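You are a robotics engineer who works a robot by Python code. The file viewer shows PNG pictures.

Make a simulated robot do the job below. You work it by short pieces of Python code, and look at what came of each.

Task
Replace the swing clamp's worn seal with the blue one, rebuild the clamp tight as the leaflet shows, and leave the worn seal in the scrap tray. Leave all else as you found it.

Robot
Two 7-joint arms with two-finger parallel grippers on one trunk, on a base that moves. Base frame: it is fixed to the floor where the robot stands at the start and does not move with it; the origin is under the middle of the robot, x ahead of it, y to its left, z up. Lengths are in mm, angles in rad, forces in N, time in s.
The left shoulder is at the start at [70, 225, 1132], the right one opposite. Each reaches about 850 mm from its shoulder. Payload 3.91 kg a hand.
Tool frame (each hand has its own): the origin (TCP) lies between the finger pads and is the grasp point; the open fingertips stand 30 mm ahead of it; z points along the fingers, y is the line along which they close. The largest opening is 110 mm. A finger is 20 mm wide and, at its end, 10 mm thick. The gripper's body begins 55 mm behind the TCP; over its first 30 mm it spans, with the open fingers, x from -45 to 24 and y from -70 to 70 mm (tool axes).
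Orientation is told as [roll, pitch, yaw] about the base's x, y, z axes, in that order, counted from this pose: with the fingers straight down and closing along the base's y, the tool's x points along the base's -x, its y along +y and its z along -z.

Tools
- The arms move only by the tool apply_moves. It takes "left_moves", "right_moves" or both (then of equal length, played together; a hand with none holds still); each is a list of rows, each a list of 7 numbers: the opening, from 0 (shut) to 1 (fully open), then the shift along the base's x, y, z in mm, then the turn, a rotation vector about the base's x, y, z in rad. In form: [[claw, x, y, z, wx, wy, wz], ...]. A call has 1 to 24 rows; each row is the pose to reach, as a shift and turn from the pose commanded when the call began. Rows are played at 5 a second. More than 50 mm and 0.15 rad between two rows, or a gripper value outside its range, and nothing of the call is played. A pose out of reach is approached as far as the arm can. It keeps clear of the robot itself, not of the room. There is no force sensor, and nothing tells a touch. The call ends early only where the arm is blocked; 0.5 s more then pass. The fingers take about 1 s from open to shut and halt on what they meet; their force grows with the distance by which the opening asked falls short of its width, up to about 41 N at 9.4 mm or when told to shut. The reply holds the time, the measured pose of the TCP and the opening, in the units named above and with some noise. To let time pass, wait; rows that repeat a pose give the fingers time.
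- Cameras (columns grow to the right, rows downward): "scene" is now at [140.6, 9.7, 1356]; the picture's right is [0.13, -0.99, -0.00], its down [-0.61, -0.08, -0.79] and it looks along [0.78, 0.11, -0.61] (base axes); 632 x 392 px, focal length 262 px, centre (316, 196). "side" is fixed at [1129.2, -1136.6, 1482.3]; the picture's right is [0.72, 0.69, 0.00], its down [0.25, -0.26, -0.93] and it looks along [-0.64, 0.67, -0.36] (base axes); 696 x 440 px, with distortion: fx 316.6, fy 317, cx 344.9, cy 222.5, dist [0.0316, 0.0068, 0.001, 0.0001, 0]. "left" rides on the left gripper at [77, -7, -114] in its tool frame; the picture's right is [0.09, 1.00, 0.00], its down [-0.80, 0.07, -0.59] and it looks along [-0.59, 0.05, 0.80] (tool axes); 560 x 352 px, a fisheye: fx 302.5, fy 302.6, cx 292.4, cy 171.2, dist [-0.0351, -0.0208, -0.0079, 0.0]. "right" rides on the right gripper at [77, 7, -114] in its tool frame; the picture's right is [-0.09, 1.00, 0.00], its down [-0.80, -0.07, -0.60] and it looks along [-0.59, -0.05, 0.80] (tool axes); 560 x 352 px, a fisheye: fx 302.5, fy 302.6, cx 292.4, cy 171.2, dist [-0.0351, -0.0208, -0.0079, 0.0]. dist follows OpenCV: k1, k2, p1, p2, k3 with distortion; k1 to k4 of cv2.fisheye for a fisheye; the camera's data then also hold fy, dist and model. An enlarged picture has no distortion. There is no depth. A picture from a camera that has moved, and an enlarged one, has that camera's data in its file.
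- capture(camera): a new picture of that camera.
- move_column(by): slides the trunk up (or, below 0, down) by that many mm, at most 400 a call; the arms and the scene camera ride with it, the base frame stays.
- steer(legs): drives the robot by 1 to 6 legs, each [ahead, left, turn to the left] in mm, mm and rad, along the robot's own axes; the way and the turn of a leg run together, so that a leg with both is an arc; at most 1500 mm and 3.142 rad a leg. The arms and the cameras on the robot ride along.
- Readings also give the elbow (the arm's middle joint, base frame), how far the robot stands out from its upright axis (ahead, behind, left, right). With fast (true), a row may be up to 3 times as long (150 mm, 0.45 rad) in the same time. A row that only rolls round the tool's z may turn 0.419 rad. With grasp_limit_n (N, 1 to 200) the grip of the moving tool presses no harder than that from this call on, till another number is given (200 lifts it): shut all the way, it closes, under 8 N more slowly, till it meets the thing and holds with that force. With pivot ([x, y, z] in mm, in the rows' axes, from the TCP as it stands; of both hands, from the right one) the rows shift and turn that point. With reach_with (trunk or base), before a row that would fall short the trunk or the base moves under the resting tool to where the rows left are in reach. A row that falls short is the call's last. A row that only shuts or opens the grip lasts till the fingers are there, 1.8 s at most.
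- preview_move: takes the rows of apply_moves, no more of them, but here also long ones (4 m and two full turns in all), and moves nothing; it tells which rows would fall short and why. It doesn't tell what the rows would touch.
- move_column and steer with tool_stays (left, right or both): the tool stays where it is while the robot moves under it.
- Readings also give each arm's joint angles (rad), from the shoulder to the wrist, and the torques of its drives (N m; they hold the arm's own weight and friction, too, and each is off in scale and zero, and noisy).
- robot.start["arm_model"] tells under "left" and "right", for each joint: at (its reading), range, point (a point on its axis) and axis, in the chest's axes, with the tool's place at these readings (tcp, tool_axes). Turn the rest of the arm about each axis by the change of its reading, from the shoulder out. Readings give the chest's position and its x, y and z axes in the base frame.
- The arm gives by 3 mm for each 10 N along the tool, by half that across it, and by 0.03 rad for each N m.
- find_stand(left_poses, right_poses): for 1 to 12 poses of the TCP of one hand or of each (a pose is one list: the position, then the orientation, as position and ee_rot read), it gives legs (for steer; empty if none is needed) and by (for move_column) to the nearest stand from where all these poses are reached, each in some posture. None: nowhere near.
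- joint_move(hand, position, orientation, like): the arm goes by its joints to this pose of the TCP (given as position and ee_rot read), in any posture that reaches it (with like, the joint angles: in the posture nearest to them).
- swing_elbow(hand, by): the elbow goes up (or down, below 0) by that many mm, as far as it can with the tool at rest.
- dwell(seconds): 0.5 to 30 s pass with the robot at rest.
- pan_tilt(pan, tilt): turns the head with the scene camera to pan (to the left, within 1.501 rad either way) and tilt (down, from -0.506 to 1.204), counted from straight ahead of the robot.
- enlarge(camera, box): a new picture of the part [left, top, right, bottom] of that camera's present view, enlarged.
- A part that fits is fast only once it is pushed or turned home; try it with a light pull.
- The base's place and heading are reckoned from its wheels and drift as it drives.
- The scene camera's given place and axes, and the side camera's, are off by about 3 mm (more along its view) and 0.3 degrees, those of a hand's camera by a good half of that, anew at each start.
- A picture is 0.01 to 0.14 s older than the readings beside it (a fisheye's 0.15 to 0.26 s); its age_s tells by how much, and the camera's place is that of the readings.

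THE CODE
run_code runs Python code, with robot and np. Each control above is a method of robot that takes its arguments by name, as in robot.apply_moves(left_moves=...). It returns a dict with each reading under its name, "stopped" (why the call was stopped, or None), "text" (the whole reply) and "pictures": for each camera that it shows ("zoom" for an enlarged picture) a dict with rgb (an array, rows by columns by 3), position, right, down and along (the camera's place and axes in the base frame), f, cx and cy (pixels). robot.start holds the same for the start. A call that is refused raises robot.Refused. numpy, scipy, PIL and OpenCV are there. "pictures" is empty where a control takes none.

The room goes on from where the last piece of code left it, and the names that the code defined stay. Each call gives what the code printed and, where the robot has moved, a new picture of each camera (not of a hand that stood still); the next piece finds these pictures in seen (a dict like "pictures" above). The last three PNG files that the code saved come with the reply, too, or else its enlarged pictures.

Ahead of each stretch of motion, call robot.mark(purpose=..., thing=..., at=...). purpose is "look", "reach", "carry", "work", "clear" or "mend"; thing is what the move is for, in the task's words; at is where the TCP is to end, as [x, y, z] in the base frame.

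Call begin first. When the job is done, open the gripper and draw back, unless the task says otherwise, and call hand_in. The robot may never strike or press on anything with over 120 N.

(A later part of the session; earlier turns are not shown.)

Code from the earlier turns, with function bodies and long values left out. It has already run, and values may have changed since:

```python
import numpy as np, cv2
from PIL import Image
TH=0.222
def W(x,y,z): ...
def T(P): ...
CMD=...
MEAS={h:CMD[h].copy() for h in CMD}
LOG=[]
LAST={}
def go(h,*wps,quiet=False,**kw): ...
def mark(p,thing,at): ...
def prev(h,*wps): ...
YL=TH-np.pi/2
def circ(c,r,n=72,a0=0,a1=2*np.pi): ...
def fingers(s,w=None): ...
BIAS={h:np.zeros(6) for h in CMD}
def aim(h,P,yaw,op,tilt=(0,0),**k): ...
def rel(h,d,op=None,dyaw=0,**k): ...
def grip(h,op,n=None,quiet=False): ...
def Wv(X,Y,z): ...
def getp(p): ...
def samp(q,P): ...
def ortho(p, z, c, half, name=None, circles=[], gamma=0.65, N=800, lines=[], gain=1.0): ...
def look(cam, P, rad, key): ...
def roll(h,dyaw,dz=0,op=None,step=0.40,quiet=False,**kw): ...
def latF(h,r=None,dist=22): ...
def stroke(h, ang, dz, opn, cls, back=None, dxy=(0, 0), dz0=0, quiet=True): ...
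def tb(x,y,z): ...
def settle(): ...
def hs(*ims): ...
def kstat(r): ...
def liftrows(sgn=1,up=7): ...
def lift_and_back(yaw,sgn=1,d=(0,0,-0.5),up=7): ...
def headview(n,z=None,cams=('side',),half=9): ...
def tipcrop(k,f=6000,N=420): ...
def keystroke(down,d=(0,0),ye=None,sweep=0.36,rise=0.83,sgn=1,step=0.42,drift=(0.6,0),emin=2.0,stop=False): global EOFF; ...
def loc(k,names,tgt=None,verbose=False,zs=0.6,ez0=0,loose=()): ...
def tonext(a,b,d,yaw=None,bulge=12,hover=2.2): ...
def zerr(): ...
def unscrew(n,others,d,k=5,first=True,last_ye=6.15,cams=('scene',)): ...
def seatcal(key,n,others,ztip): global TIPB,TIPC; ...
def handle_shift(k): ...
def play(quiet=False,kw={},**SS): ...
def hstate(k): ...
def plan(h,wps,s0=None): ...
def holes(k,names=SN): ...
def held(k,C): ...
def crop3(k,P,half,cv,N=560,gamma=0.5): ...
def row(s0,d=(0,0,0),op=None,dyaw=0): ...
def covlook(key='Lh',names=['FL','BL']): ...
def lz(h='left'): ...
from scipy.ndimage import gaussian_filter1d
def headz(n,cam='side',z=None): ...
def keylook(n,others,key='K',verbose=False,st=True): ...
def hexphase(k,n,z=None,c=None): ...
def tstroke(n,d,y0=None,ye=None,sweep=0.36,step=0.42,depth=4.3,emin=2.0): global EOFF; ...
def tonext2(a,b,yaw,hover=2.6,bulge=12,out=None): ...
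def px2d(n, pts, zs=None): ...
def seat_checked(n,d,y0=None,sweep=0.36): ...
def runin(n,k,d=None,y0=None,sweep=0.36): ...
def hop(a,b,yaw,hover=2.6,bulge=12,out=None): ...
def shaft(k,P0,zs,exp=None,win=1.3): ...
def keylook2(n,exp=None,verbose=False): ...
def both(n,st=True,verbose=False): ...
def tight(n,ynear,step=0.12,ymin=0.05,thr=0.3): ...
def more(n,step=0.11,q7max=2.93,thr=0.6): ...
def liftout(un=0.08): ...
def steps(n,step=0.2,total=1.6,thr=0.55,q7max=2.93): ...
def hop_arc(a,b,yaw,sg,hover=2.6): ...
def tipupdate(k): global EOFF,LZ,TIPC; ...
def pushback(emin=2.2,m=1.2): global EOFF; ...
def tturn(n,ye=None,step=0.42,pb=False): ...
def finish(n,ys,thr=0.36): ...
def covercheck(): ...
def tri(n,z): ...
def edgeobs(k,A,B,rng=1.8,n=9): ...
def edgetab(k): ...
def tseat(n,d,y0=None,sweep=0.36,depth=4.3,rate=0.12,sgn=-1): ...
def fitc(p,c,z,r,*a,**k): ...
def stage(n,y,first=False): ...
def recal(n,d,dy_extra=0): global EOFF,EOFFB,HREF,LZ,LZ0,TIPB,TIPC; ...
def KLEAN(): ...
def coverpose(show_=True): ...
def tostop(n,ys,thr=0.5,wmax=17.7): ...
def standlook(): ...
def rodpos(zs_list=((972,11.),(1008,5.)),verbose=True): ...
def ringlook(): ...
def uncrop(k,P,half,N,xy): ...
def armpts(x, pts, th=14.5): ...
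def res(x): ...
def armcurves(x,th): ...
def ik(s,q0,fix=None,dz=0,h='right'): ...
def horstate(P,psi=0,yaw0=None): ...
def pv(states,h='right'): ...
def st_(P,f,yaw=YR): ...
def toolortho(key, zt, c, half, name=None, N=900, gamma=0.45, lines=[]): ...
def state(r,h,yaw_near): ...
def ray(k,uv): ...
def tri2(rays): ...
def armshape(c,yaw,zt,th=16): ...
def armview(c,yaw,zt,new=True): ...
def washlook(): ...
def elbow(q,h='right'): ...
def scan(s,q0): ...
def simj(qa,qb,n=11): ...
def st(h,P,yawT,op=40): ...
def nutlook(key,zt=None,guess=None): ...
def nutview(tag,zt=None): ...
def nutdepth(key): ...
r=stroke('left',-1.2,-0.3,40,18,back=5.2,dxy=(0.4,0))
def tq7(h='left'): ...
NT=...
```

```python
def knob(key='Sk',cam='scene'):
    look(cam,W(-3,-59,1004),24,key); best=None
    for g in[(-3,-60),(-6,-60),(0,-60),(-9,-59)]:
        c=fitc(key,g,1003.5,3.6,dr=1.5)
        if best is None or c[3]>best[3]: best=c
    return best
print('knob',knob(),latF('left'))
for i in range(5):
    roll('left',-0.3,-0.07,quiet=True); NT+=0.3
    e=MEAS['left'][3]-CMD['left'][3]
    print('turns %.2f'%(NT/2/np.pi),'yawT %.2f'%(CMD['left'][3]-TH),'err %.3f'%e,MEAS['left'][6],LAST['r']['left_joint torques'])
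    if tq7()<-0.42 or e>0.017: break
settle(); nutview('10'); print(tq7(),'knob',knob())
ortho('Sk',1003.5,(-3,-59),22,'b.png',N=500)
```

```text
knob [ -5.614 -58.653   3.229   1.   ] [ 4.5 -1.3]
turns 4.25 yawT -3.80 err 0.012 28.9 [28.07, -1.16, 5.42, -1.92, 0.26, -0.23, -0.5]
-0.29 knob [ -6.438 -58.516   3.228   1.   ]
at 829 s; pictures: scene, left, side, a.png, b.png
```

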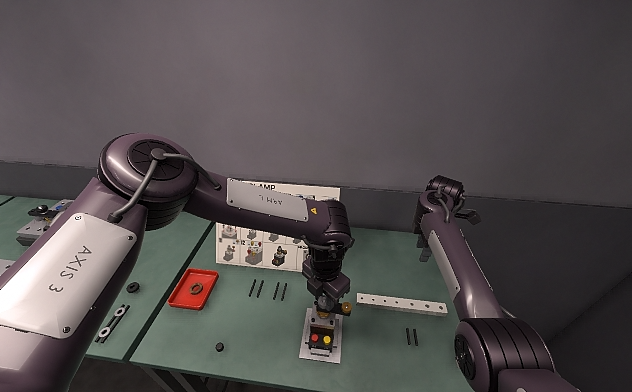

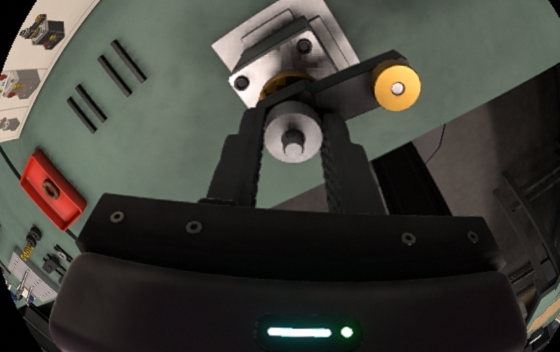

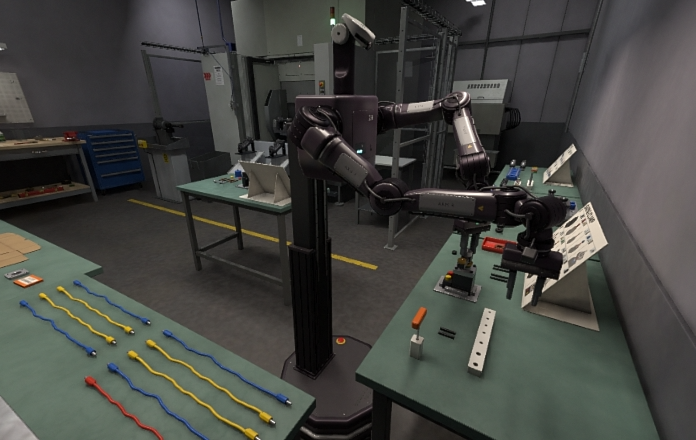

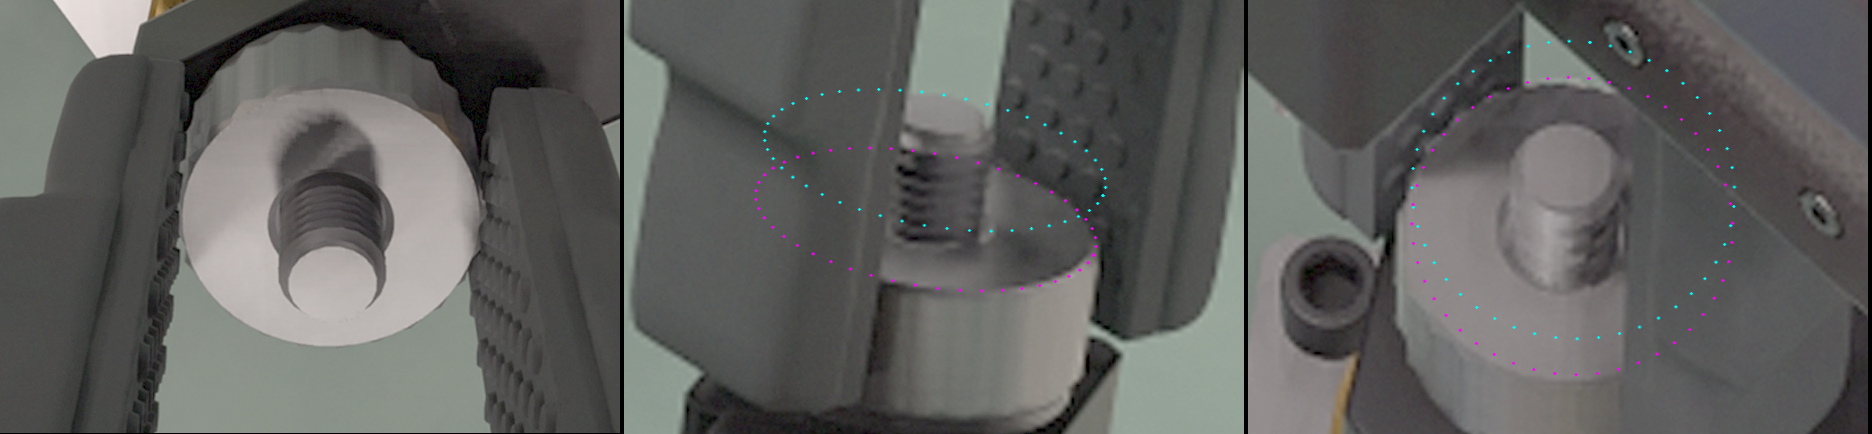

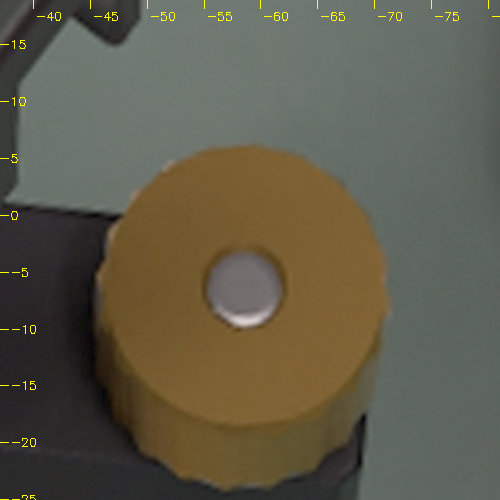

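```python
def knurl(key):
    s=hstate(key); zt=s[2]-21.8; c=fitc(key,T(s[:3])[:2],zt,14.35,dr=1.5); q=getp(key)
    a=np.radians(np.arange(-60,60,0.25)); a0=s[3]-TH+np.pi
    rr=np.arange(13.5,16,0.05); I=samp(q,Wv(c[0]+rr[:,None]*np.cos(a0+a),c[1]+rr[:,None]*np.sin(a0+a),zt-0.5)).astype(float)
    zz=np.arange(0,13,0.1); J=samp(q,Wv(c[0]+14.8*np.cos(a0+a)[None]+0*zz[:,None],c[1]+14.8*np.sin(a0+a)[None]+0*zz[:,None],(zt-zz)[:,None]+0*a[None])).astype(float)
    g=J[25:100].mean((0,2)); g=g-gaussian_filter1d(g,30); ph=np.angle((g*np.hanning(len(g))*np.exp(-24j*a)).sum())/24
    print(key,'yawT %.3f'%(s[3]-TH),c,'phase in hand %.3f'%ph)
    return cv2.resize(np.clip(255*(np.vstack([I,J])/255)**0.45,0,255).astype(np.uint8),None,fx=3,fy=1.6)
Image.fromarray(np.vstack([knurl(k) for k in('Ln9','Ln10')])).save('a.png')
```

```text
Ln9 yawT -3.494 [-1.857 -1.253 14.349  0.917] phase in hand -0.011
Ln10 yawT -3.792 [-2.083 -1.068 14.39   0.925] phase in hand 0.126
at 829 s; pictures: a.png
```

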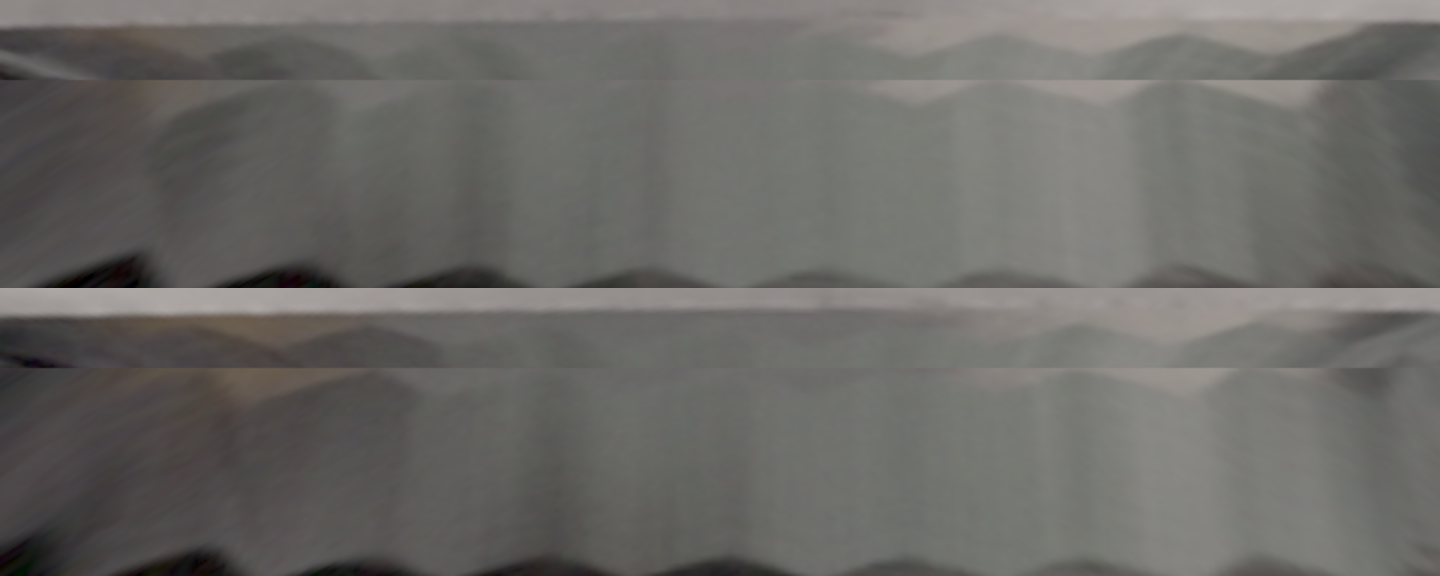

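```python
roll('left',-0.2,0,quiet=True); NT+=0.2
print('yawT %.2f'%(CMD['left'][3]-TH),'err %.3f'%(MEAS['left'][3]-CMD['left'][3]),MEAS['left'][6],LAST['r']['left_joint torques'])
settle(); look('left',W(0,0,1012),34,'Ln11'); print(tq7(),'knob',knob())
Image.fromarray(np.vstack([knurl(k) for k in('Ln9','Ln10','Ln11')])).save('a.png')
look('scene',W(-89,270,868),30,'Sc0'); ortho('Sc0',872.8,(-89,270),22,'b.png',N=600,gamma=0.5)
```

```text
yawT -4.00 err 0.011 28.7 [26.91, -1.21, 6.09, -2.56, 0.42, 0.07, -0.23]
-0.12 knob [ -6.396 -58.69    3.222   1.   ]
Ln9 yawT -3.494 [-1.857 -1.253 14.349  0.917] phase in hand -0.011
Ln10 yawT -3.792 [-2.083 -1.068 14.39   0.925] phase in hand 0.126
Ln11 yawT -3.988 [-2.751 -0.815 14.417  0.858] phase in hand -0.070
at 830 s; pictures: scene, left, side, a.png, b.png
```

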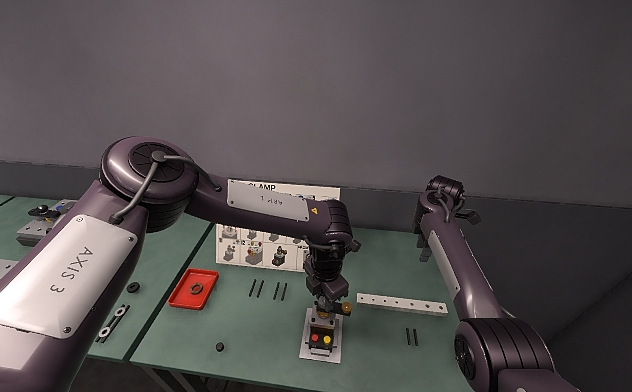

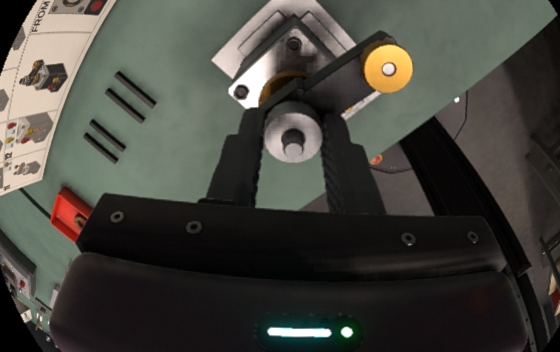

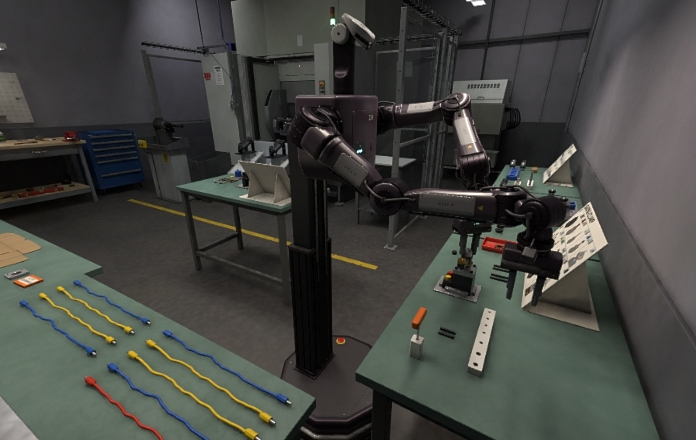

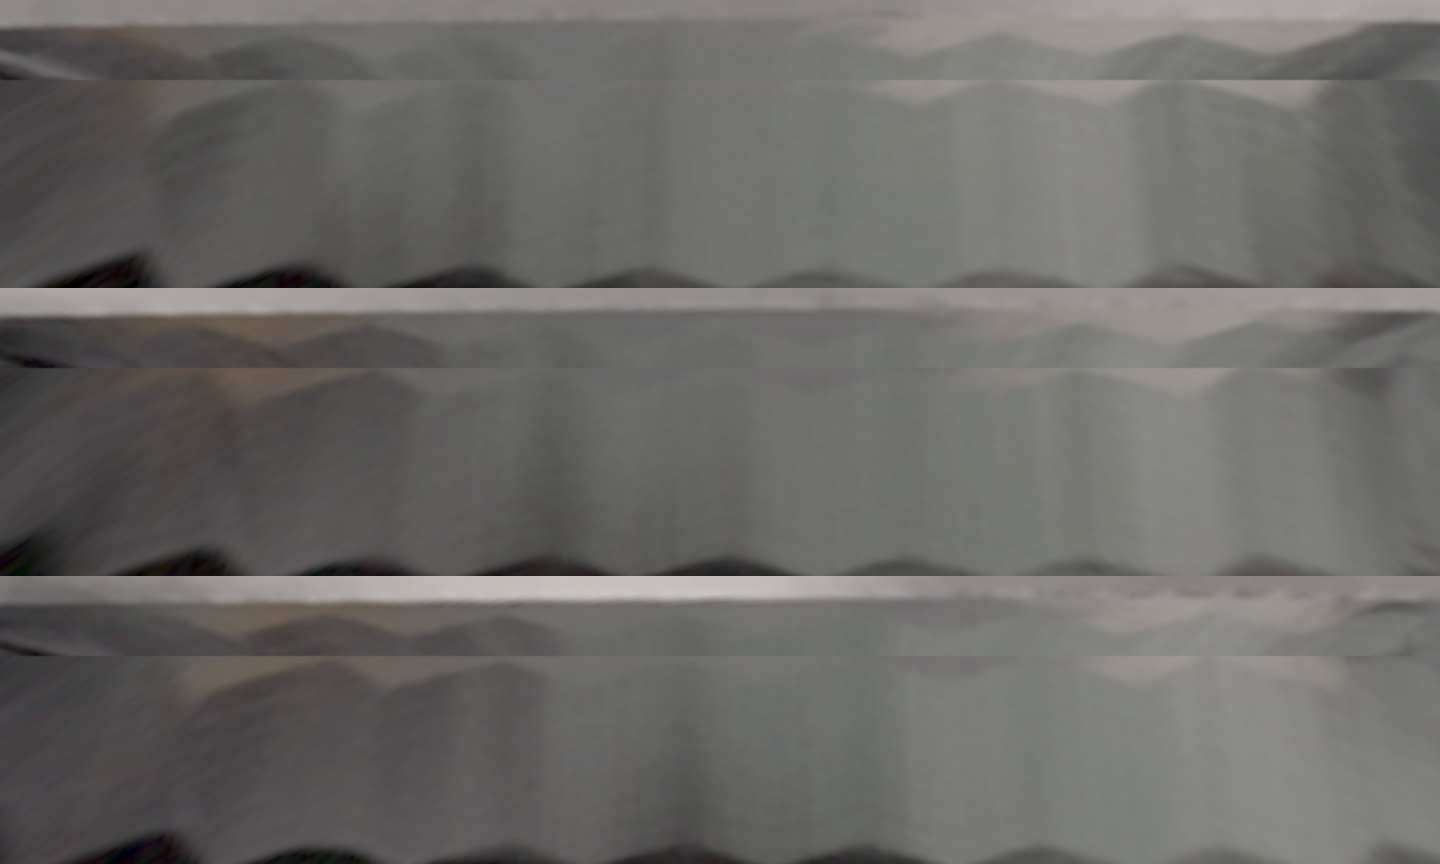

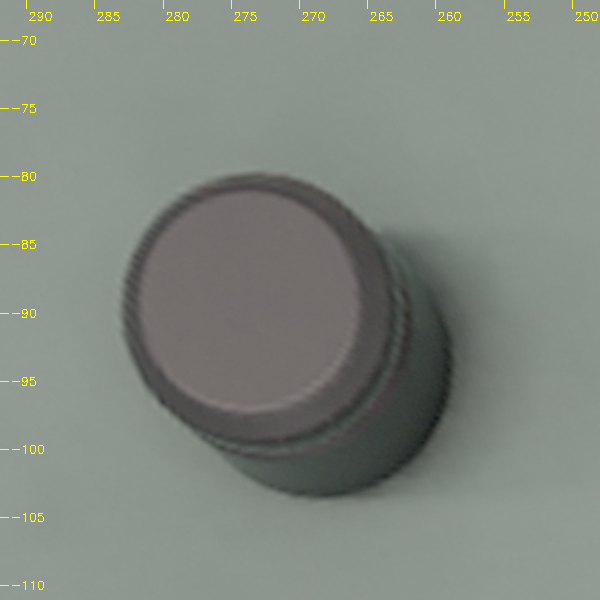

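```python
mark('clear','knurled nut',W(0,0,1062))
s=CMD['left'].copy(); s[6]=40
BIAS['left'][:3]=tb(-1.5,0,3.5); BIAS['left'][3:6]=[0,-0.003,-0.002]
wps=[rel('left',(0,0,32),40,v=20,b=10),aim('left',W(-45,140,1040),TH-3.2,40,v=42,b=70),aim('left',W(-89,272,960),TH-2.6,40,v=36,b=30),aim('left',W(-89,272,925),TH-2.6,40,v=20)]
S=plan('left',wps,s0=s); print(np.c_[[T(x[:3]) for x in S],S[:,3]-TH].round(2))
print(pv(S,'left'))
k=int(np.argmax(np.linalg.norm(S[:,:2]-s[:2],axis=1)>25))
print(k)
```

```text
[[   1.3     0.2  1043.92   -4.  ]
 [  -1.96   10.36 1058.23   -3.94]
 [  -9.41   33.63 1054.33   -3.81]
 [ -16.87   56.9  1050.43   -3.67]
 [ -24.34   80.19 1046.47   -3.54]
 [ -32.02  104.06 1041.18   -3.41]
 [ -40.06  128.85 1033.77   -3.28]
 [ -48.53  154.77 1023.76   -3.14]
 [ -57.55  182.1  1010.47   -3.01]
 [ -66.96  210.39  993.84   -2.88]
 [ -76.34  238.52  976.79   -2.75]
 [ -84.38  262.65  957.73   -2.64]
 [ -87.3   271.41  935.39   -2.6 ]
 [ -87.5   272.    921.5    -2.6 ]]
every row is in reach
2
at 830 s; pictures: scene, side
```

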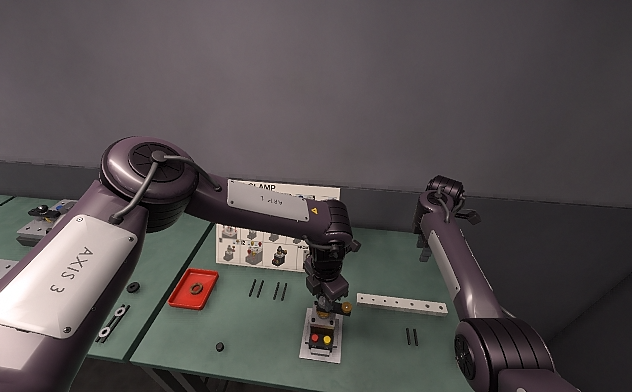

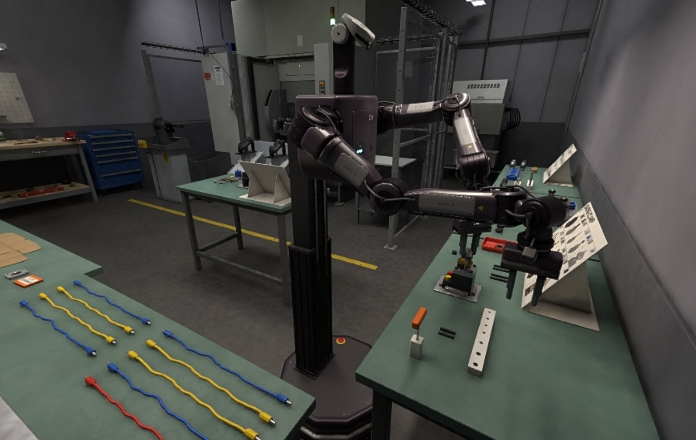

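```python
s=CMD['left'].copy(); s[6]=40
play(quiet=True,left=np.vstack([s,row(s,(0,0,12)),row(s,(0,0,28))]))
mark('reach','cap',W(-89,272,892))
go('left',aim('left',W(-45,140,1050),TH-3.2,40,v=42,b=70),aim('left',W(-89,272,960),TH-2.6,40,v=36,b=30),aim('left',W(-89,272,922),TH-2.6,40,v=20)); settle()
look('left',W(-89,272,868),30,'Lc1'); s=hstate('Lc1')
c=fitc('Lc1',(-89,272),872.8,8.2,dr=2.0); print(T(s[:3]),c)
look('side',W(0,-10,1000),50,'Dn12'); look('scene',W(0,-10,1000),50,'Sn12')
ortho('Lc1',872.8,(-89,272),22,'b.png',circles=[tuple(c[:3])],N=600,gamma=0.5)
Image.fromarray(hs(*[crop3(k,W(0,-15,995),50,[],N=620) for k in('Dnut0','Dn12','Sn12')])).save('a.png')
print('knob',knob(),'rod tip',fitc('Sn12',(-0.5,-0.5),1020.7,4,dr=1.2)); rodpos(((1015,5.),))
```

```text
left t 835.3 T [-88.82 271.19 922.5 ] yawT -2.601 tilt [-0.004  0.002] w 39.8 | err [-1.32 -0.81  4.  ] [-0.001 -0.006  0.   ] q [ 1.44  0.96 -2.17  1.66 -0.87 -0.13 -0.35]
[-89.08 270.67 921.36] [-88.198 273.066   8.625   0.633]
knob [ -5.939 -58.997   3.228   1.   ] rod tip [-1.314 -1.498  3.961  0.983]
Dr 1015 [[0.63, 0.6, 0.6, 0.63, 0.65, 0.15, 0.65], [9.55, 9.6, 9.6, 9.55, 9.6, 9.2, 9.5]]
Sr 1015 [[-1.47, -1.02, -1.42, 0.78, 0.08, -1.8, -1.8], [10.55, 10.75, 9.75, 10.75, 10.05, 9.2, 9.2]]
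{1015: array([-0.442, -1.464])}
at 836 s; pictures: scene, left, side, b.png, a.png
```

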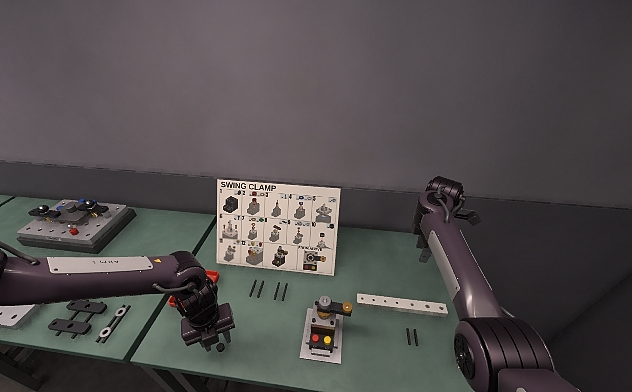

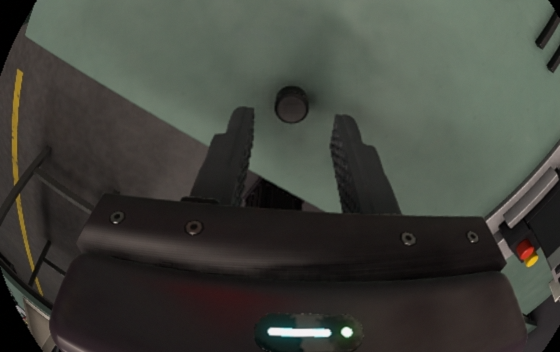

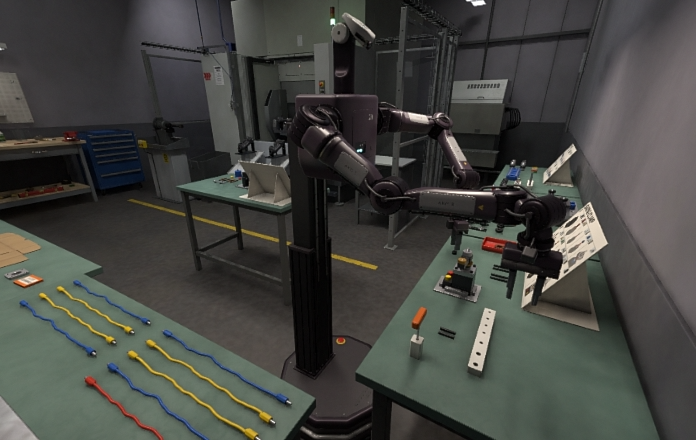

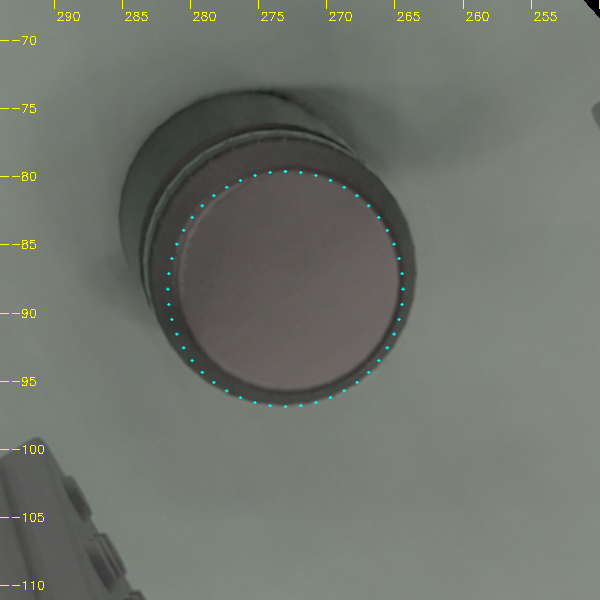

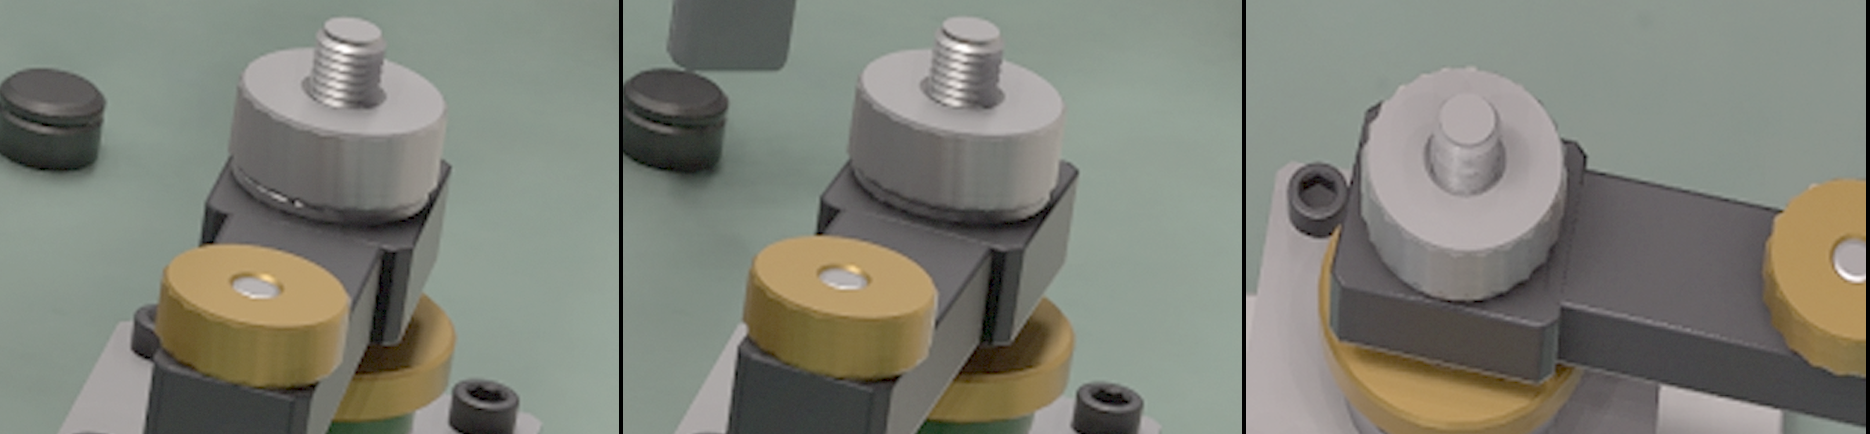

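```python
go('left',rel('left',(1.0,1.7,-18),40,v=14,b=4),rel('left',(1.0,1.7,-30),40,v=10)); settle()
def caplook(key,zt=None):
    s=MEAS['left']; look('left',s[:3]+[0,0,-21],26,key); s=hstate(key); z=s[2]-19.5 if zt is None else zt
    best=None
    for o in[(0,0),(1,0),(-1,0),(0,1),(0,-1)]:
        c=fitc(key,T(s[:3])[:2]+o,z,8.1,dr=0.7)
        if best is None or c[3]>best[3]: best=c
    print('hand',T(s[:3]),'cap',best,'offset',(best[:2]-T(s[:3])[:2]).round(2)); return s,best
s,c=caplook('Lc2',872.8); ortho('Lc2',872.8,T(s[:3])[:2],24,'b.png',circles=[tuple(c[:3])],N=600,gamma=0.5)
if np.linalg.norm(c[:2]-T(s[:3])[:2])<2 and 890<MEAS['left'][2]<895.5:
    grip('left',0); mark('carry','cap',W(-0.5,-1,1044))
    go('left',rel('left',(0,0,22),0,v=14)); settle(); s,c=caplook('Lc3'); look('side',s[:3]+[0,0,-25],30,'Dc3')
    Image.fromarray(hs(crop3('Lc3',s[:3]+[0,0,-25],24,[],N=700),crop3('Dc3',s[:3]+[0,0,-25],30,[],N=700))).save('a.png')
```

```text
left t 836.8 T [-89.69 273.65 890.6 ] yawT -2.601 tilt [-0.002  0.004] w 39.8 | err [-3.19 -0.05  2.1 ] [-0.001 -0.005  0.002] q [ 1.37  0.91 -2.17  1.57 -0.81 -0.13 -0.38]
hand [-89.79 274.48 891.05] cap [-88.436 274.615   8.052   1.   ] offset [1.35 0.13]
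left t 838.3 T [-89.16 273.73 890.7 ] yawT -2.603 tilt [0.005 0.008] w 18.8 | err [-2.66  0.03  2.2 ] [-0.003  0.002  0.006] q [ 1.37  0.91 -2.17  1.57 -0.81 -0.13 -0.37]
left t 839.1 T [-88.71 272.09 913.7 ] yawT -2.603 tilt [0.005 0.008] w 18.8 | err [-2.21 -1.61  3.2 ] [-0.003  0.002  0.006] q [ 1.42  0.94 -2.16  1.63 -0.87 -0.14 -0.36]
hand [-89.03 271.46 913.21] cap [-88.959 271.608   8.129   0.975] offset [0.07 0.15]
at 840 s; pictures: scene, left, side, b.png, a.png
```

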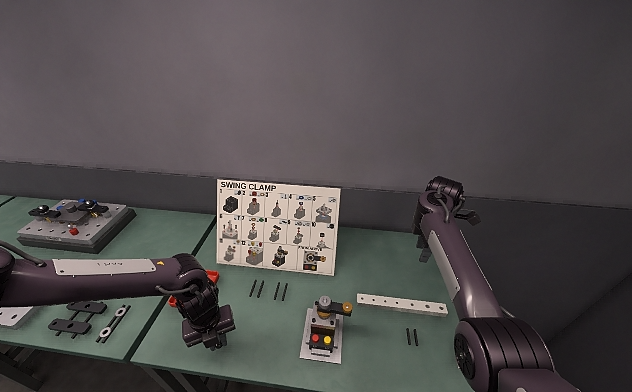

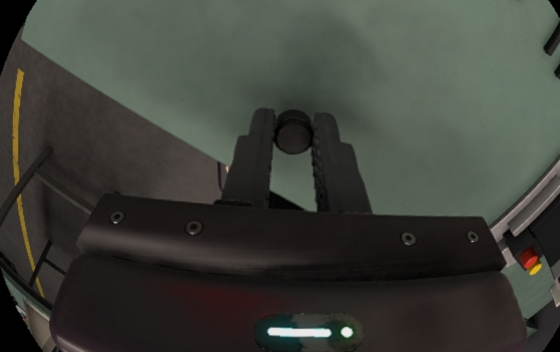

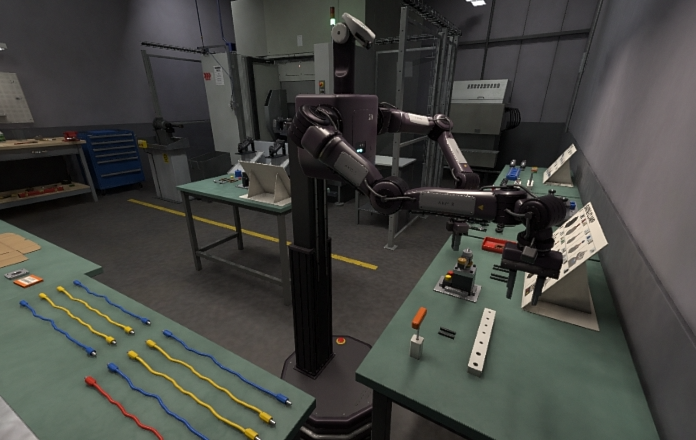

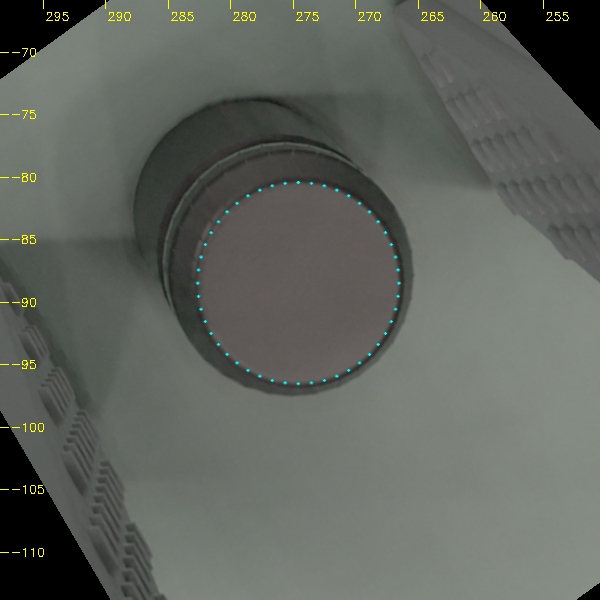

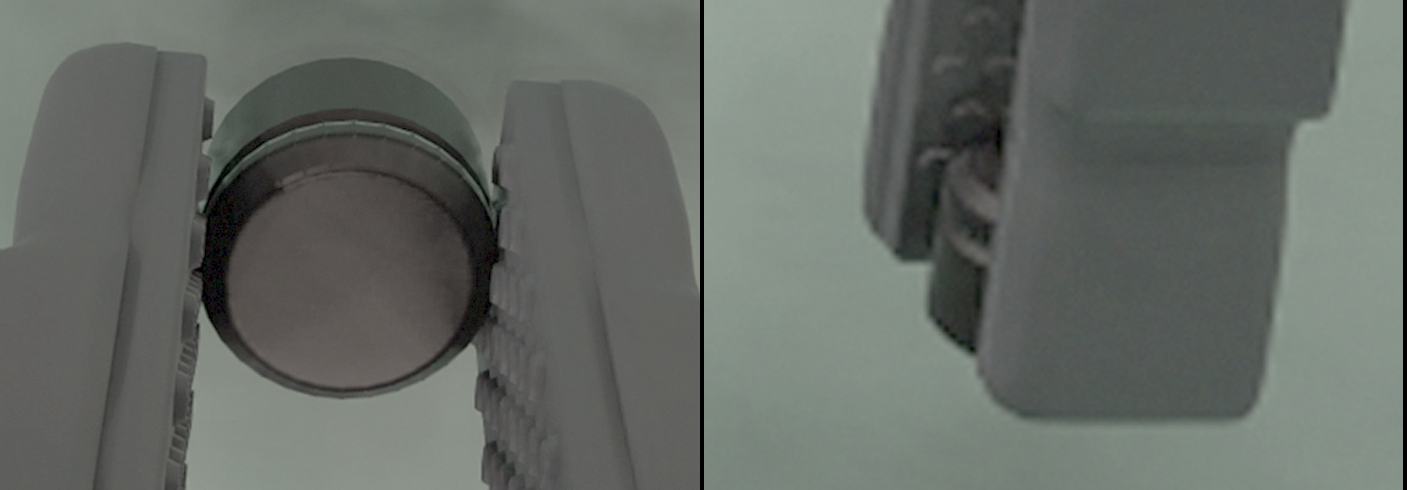

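```python
BIAS['left'][:3]=tb(-0.9,-0.8,3.0); BIAS['left'][3:6]=[0,-0.002,0.002]
wps=[aim('left',W(-82,250,990),TH-2.35,0,v=36,b=50),aim('left',W(-35,105,1066),TH-1.85,0,v=38,b=50),aim('left',W(-0.6,-1.0,1061),YL,0,v=30)]
prev('left',*wps)
go('left',*wps); settle()
s,c=caplook('Lc4',None)
look('side',W(0,0,1026),30,'Dc4'); look('scene',W(0,0,1026),30,'Sc4'); look('left',W(0,0,1020),30,'Lc4b')
Image.fromarray(hs(*[crop3(k,W(0,0,1026),28,[],N=620) for k in('Lc4b','Dc4','Sc4')])).save('a.png')
```

```text
12 every row is in reach
left t 842.6 T [   0.12   -1.66 1059.3 ] yawT -1.573 tilt [0.001 0.003] w 18.8 | err [-0.18 -1.46  1.3 ] [-0.002 -0.001  0.005] q [ 1.64  0.23 -1.94  1.41 -1.23  0.11  1.19]
hand [  -1.47   -4.07 1059.79] cap [-1.579 -3.799  8.217  0.933] offset [-0.11  0.27]
at 843 s; pictures: scene, left, side, a.png
```

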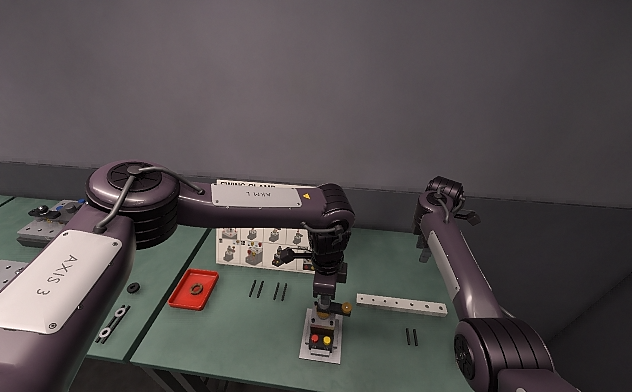

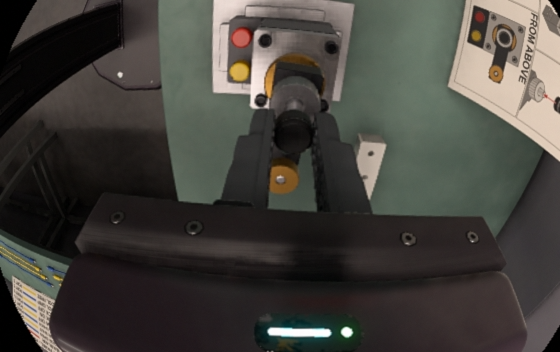

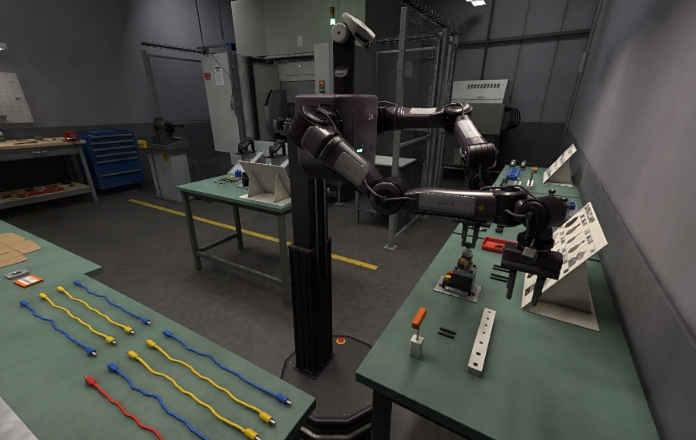

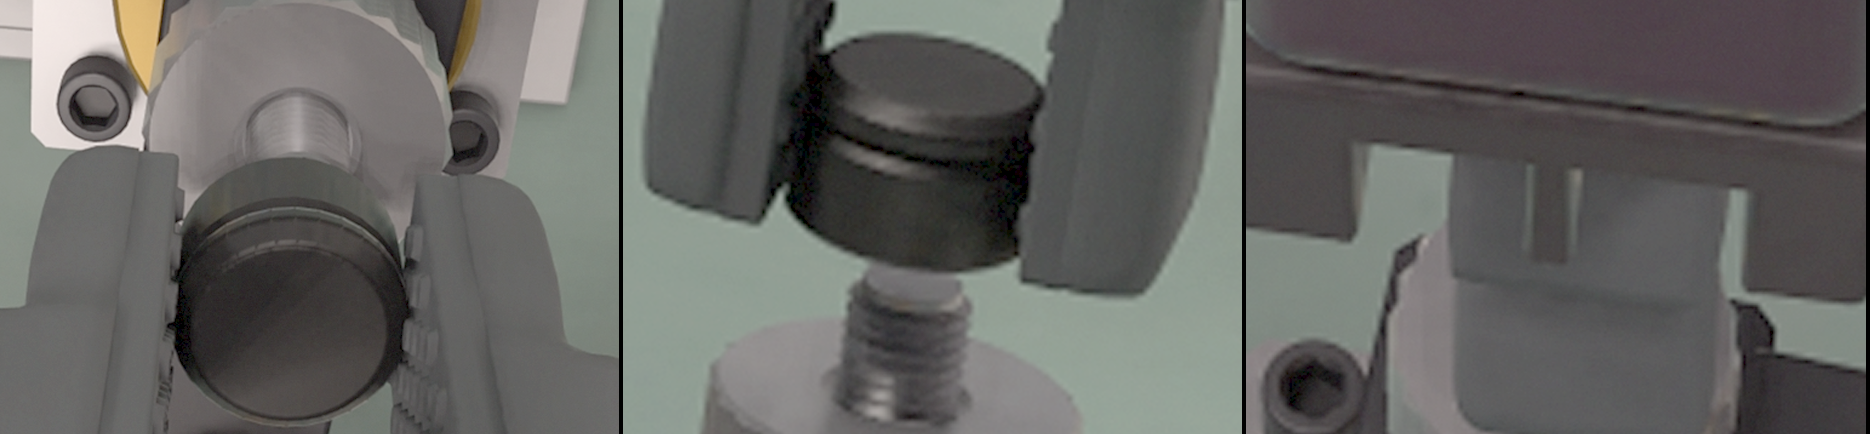

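```python
s=hstate('Lc4b'); print(T(s[:3]))
zt=s[2]-18.2
c=fitc('Lc4b',T(s[:3])[:2]+[-0.1,0.9],zt,8.05,dr=0.6); print('cap',zt,c)
n1=fitc('Lc4b',(-1.2,-2.5),1010.0,14.35,dr=1.6,arcs=[(10,170)]); n0=fitc('Lc4b',n1[:2],1010.0,6.15,dr=0.5,arcs=[(10,170)]); print('nut',n1,n0)
nS=fitc('Sn12',(-1.2,-1.4),1010,14.35,dr=0.8); print('scene nut',nS)
cv=[circ(W(c[0],c[1],zt),8.05,49),circ(W(c[0],c[1],zt-14.5),9.9,49),circ(W(n1[0],n1[1],1010),14.35,49),circ(W(n1[0],n1[1],1020.7),4,25)]
Image.fromarray(hs(*[crop3(k,W(0,0,1024),28,cv,N=900) for k in('Lc4b','Dc4')])).save('a.png')
fc=fingers(s)
Image.fromarray(hs(crop3('Sc4',W(0,0,1020),26,cv+fc,N=900),crop3('Sn12',W(0,0,1020),26,cv+fc,N=900))).save('b.png')
```

```text
[  -1.47   -4.07 1059.79]
cap 1041.5916042206395 [-1.649 -3.485  8.161  0.858]
nut [-0.953 -0.738 14.295  0.648] [-1.037 -0.883  6.22   0.907]
scene nut [-1.13  -1.262 14.369  0.925]
at 843 s; pictures: a.png, b.png
```

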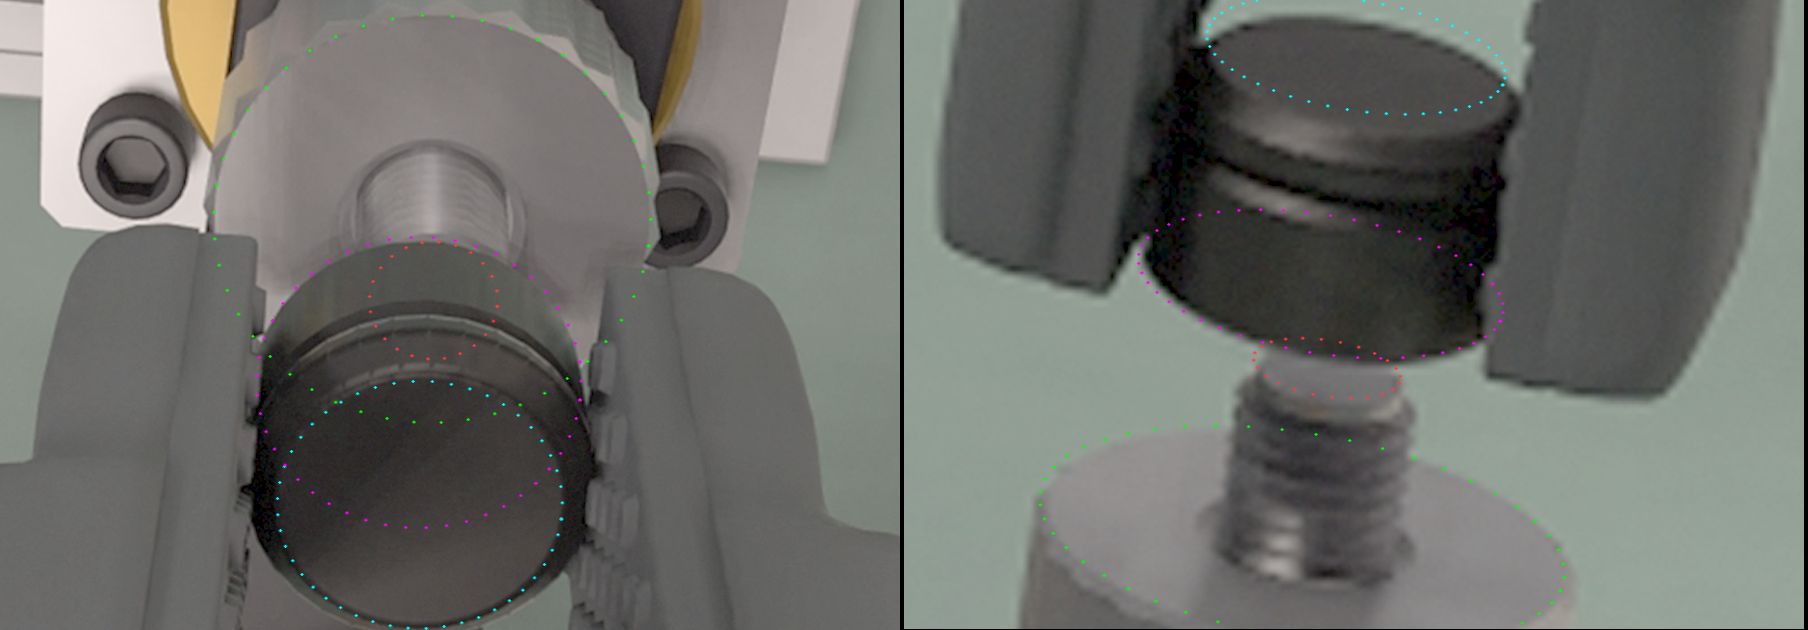

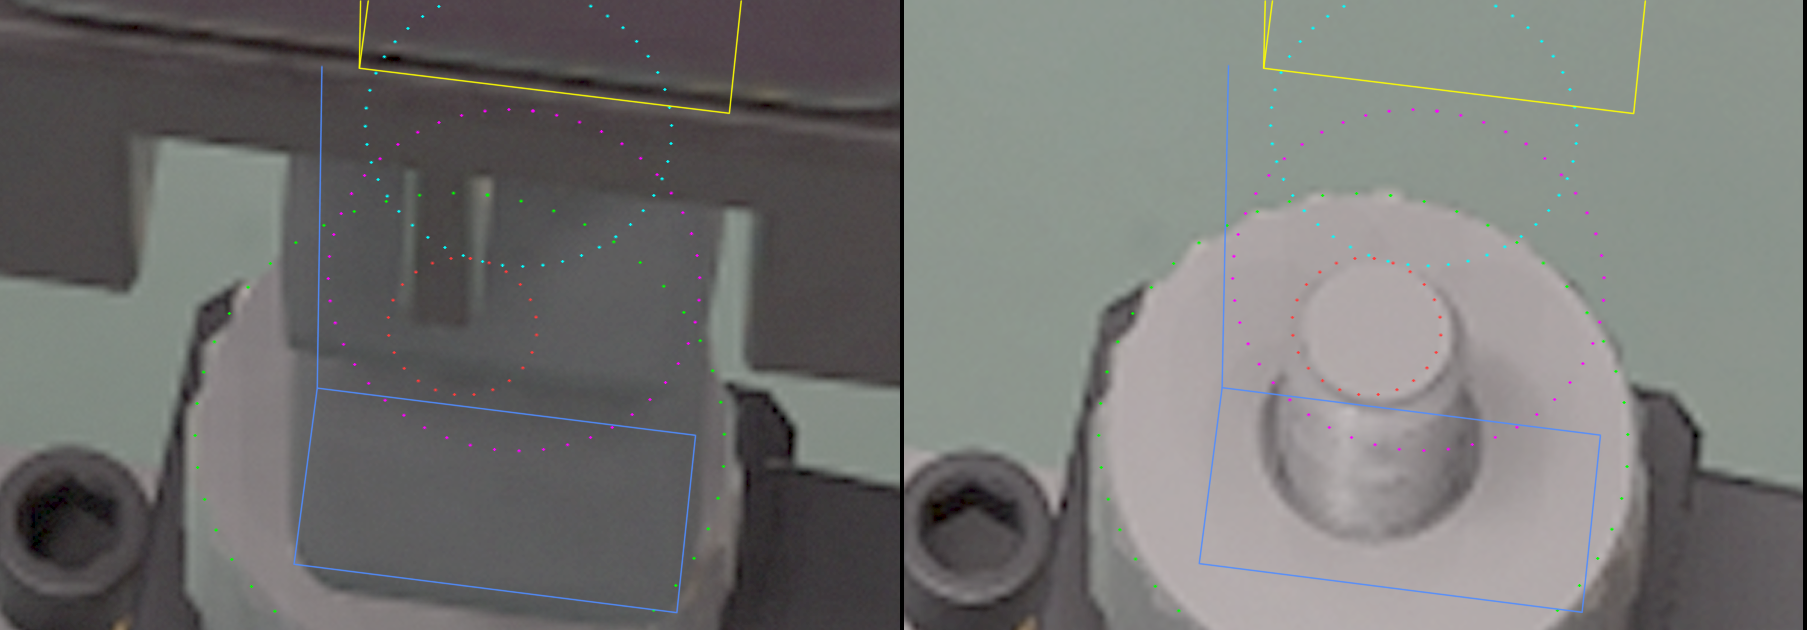

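```python
for l in LOG[:12]: print(l[2]['t'],T(l[0]['left'][:3]),T(l[1]['left'][:3]),l[1]['left'][6],l[2]['left_joint torques'])
print(LAST['r']['left_joint torques'])
go('left',rel('left',(0.7,2.7,-3),0,v=5,b=1),rel('left',(0.7,2.7,-12.5),0,v=4)); settle()
print(latF('left'),LAST['r']['left_joint torques'])
def capview(tag):
    look('side',W(0,0,1018),30,'Dc'+tag); look('left',W(0,0,1020),30,'Lc'+tag)
    cv=[circ(W(-0.8,-1,1025.4),8.05,49),circ(W(-0.8,-1,1010.9),9.9,49),circ(W(-0.8,-1,1010),14.35,49)]
    Image.fromarray(hs(crop3('Lc'+tag,W(0,0,1020),26,[],N=800),crop3('Dc'+tag,W(0,0,1018),26,cv,N=800))).save('a.png')
capview('5'); caplook('Lc5b')
```

```text
8.3 [  -0.79   -2.07 1072.  ] [  -4.2   -1.7 1071.7] 47.5 [25.87, 1.26, 5.15, -5.43, -0.12, -0.04, 0.1]
9.4 [   3.54   -1.55 1043.3 ] [  -0.41   -0.41 1044.5 ] 35.4 [25.38, 1.32, 5.39, -5.19, -0.09, -0.15, 0.19]
9.9 [   3.54   -1.55 1043.3 ] [  -0.32   -0.44 1044.5 ] 35.4 [26.44, 1.12, 5.51, -5.14, -0.03, -0.19, 0.14]
10.4 [   3.54   -1.55 1043.3 ] [  -0.2    -0.36 1044.5 ] 35.4 [26.15, 0.82, 5.6, -5.08, 0.05, -0.13, 0.12]
10.9 [   3.54   -1.55 1043.3 ] [  -0.29   -0.34 1044.5 ] 35.4 [25.78, 0.82, 5.65, -5.36, -0.02, -0.12, 0.16]
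11.4 [   3.54   -1.55 1043.3 ] [  -0.32   -0.44 1044.5 ] 35.4 [25.78, 1.23, 5.34, -5.68, 0.04, -0.16, 0.17]
12.6 [   3.54   -1.55 1043.3 ] [  -0.14   -0.99 1044.2 ] 19.3 [27.88, 1.38, 5.69, -5.4, 0.28, -0.29, 0.18]
13.4 [   3.54   -1.55 1050.3 ] [   0.87    0.73 1050.9 ] 19.3 [26.05, 1.1, 5.04, -5.77, -0.13, -0.05, 0.06]
16.9 [-86.16 269.82 890.9 ] [-85.92 273.09 893.4 ] 19.3 [18.98, -3.59, 7.48, -0.33, -0.05, -0.2, 0.19]
17.6 [-86.16 269.82 888.7 ] [-89.03 271.14 892.4 ] 19.3 [20.81, -2.62, 7.05, -0.61, -0.12, -0.06, 0.04]
18.3 [-86.16 269.82 888.7 ] [-89.03 271.14 892.8 ] 34.4 [19.97, -2.71, 7.37, -0.42, 0.02, -0.16, 0.17]
19.9 [-66.17 264.8  998.7 ] [ -67.89  268.95 1002.1 ] 56.3 [19.66, -4.64, 7.75, -2.4, 0.12, -0.28, 0.03]
[28.66, -1.17, 7.72, -1.46, 0.03, -0.17, 0.12]
left t 844.4 T [  -0.01   -1.33 1048.4 ] yawT -1.574 tilt [-0.001  0.005] w 18.8 | err [-1.01 -3.83  2.9 ] [-0.003 -0.003  0.007] q [ 1.61  0.23 -1.95  1.39 -1.22  0.1   1.17]
[1.2 1.9] [29.25, -0.11, 6.71, -1.67, -0.36, -0.39, 0.14]
hand [   0.66   -0.21 1048.95] cap [ 0.709 -0.315  8.228  0.892] offset [ 0.05 -0.1 ]
at 845 s; pictures: scene, left, side, a.png
```

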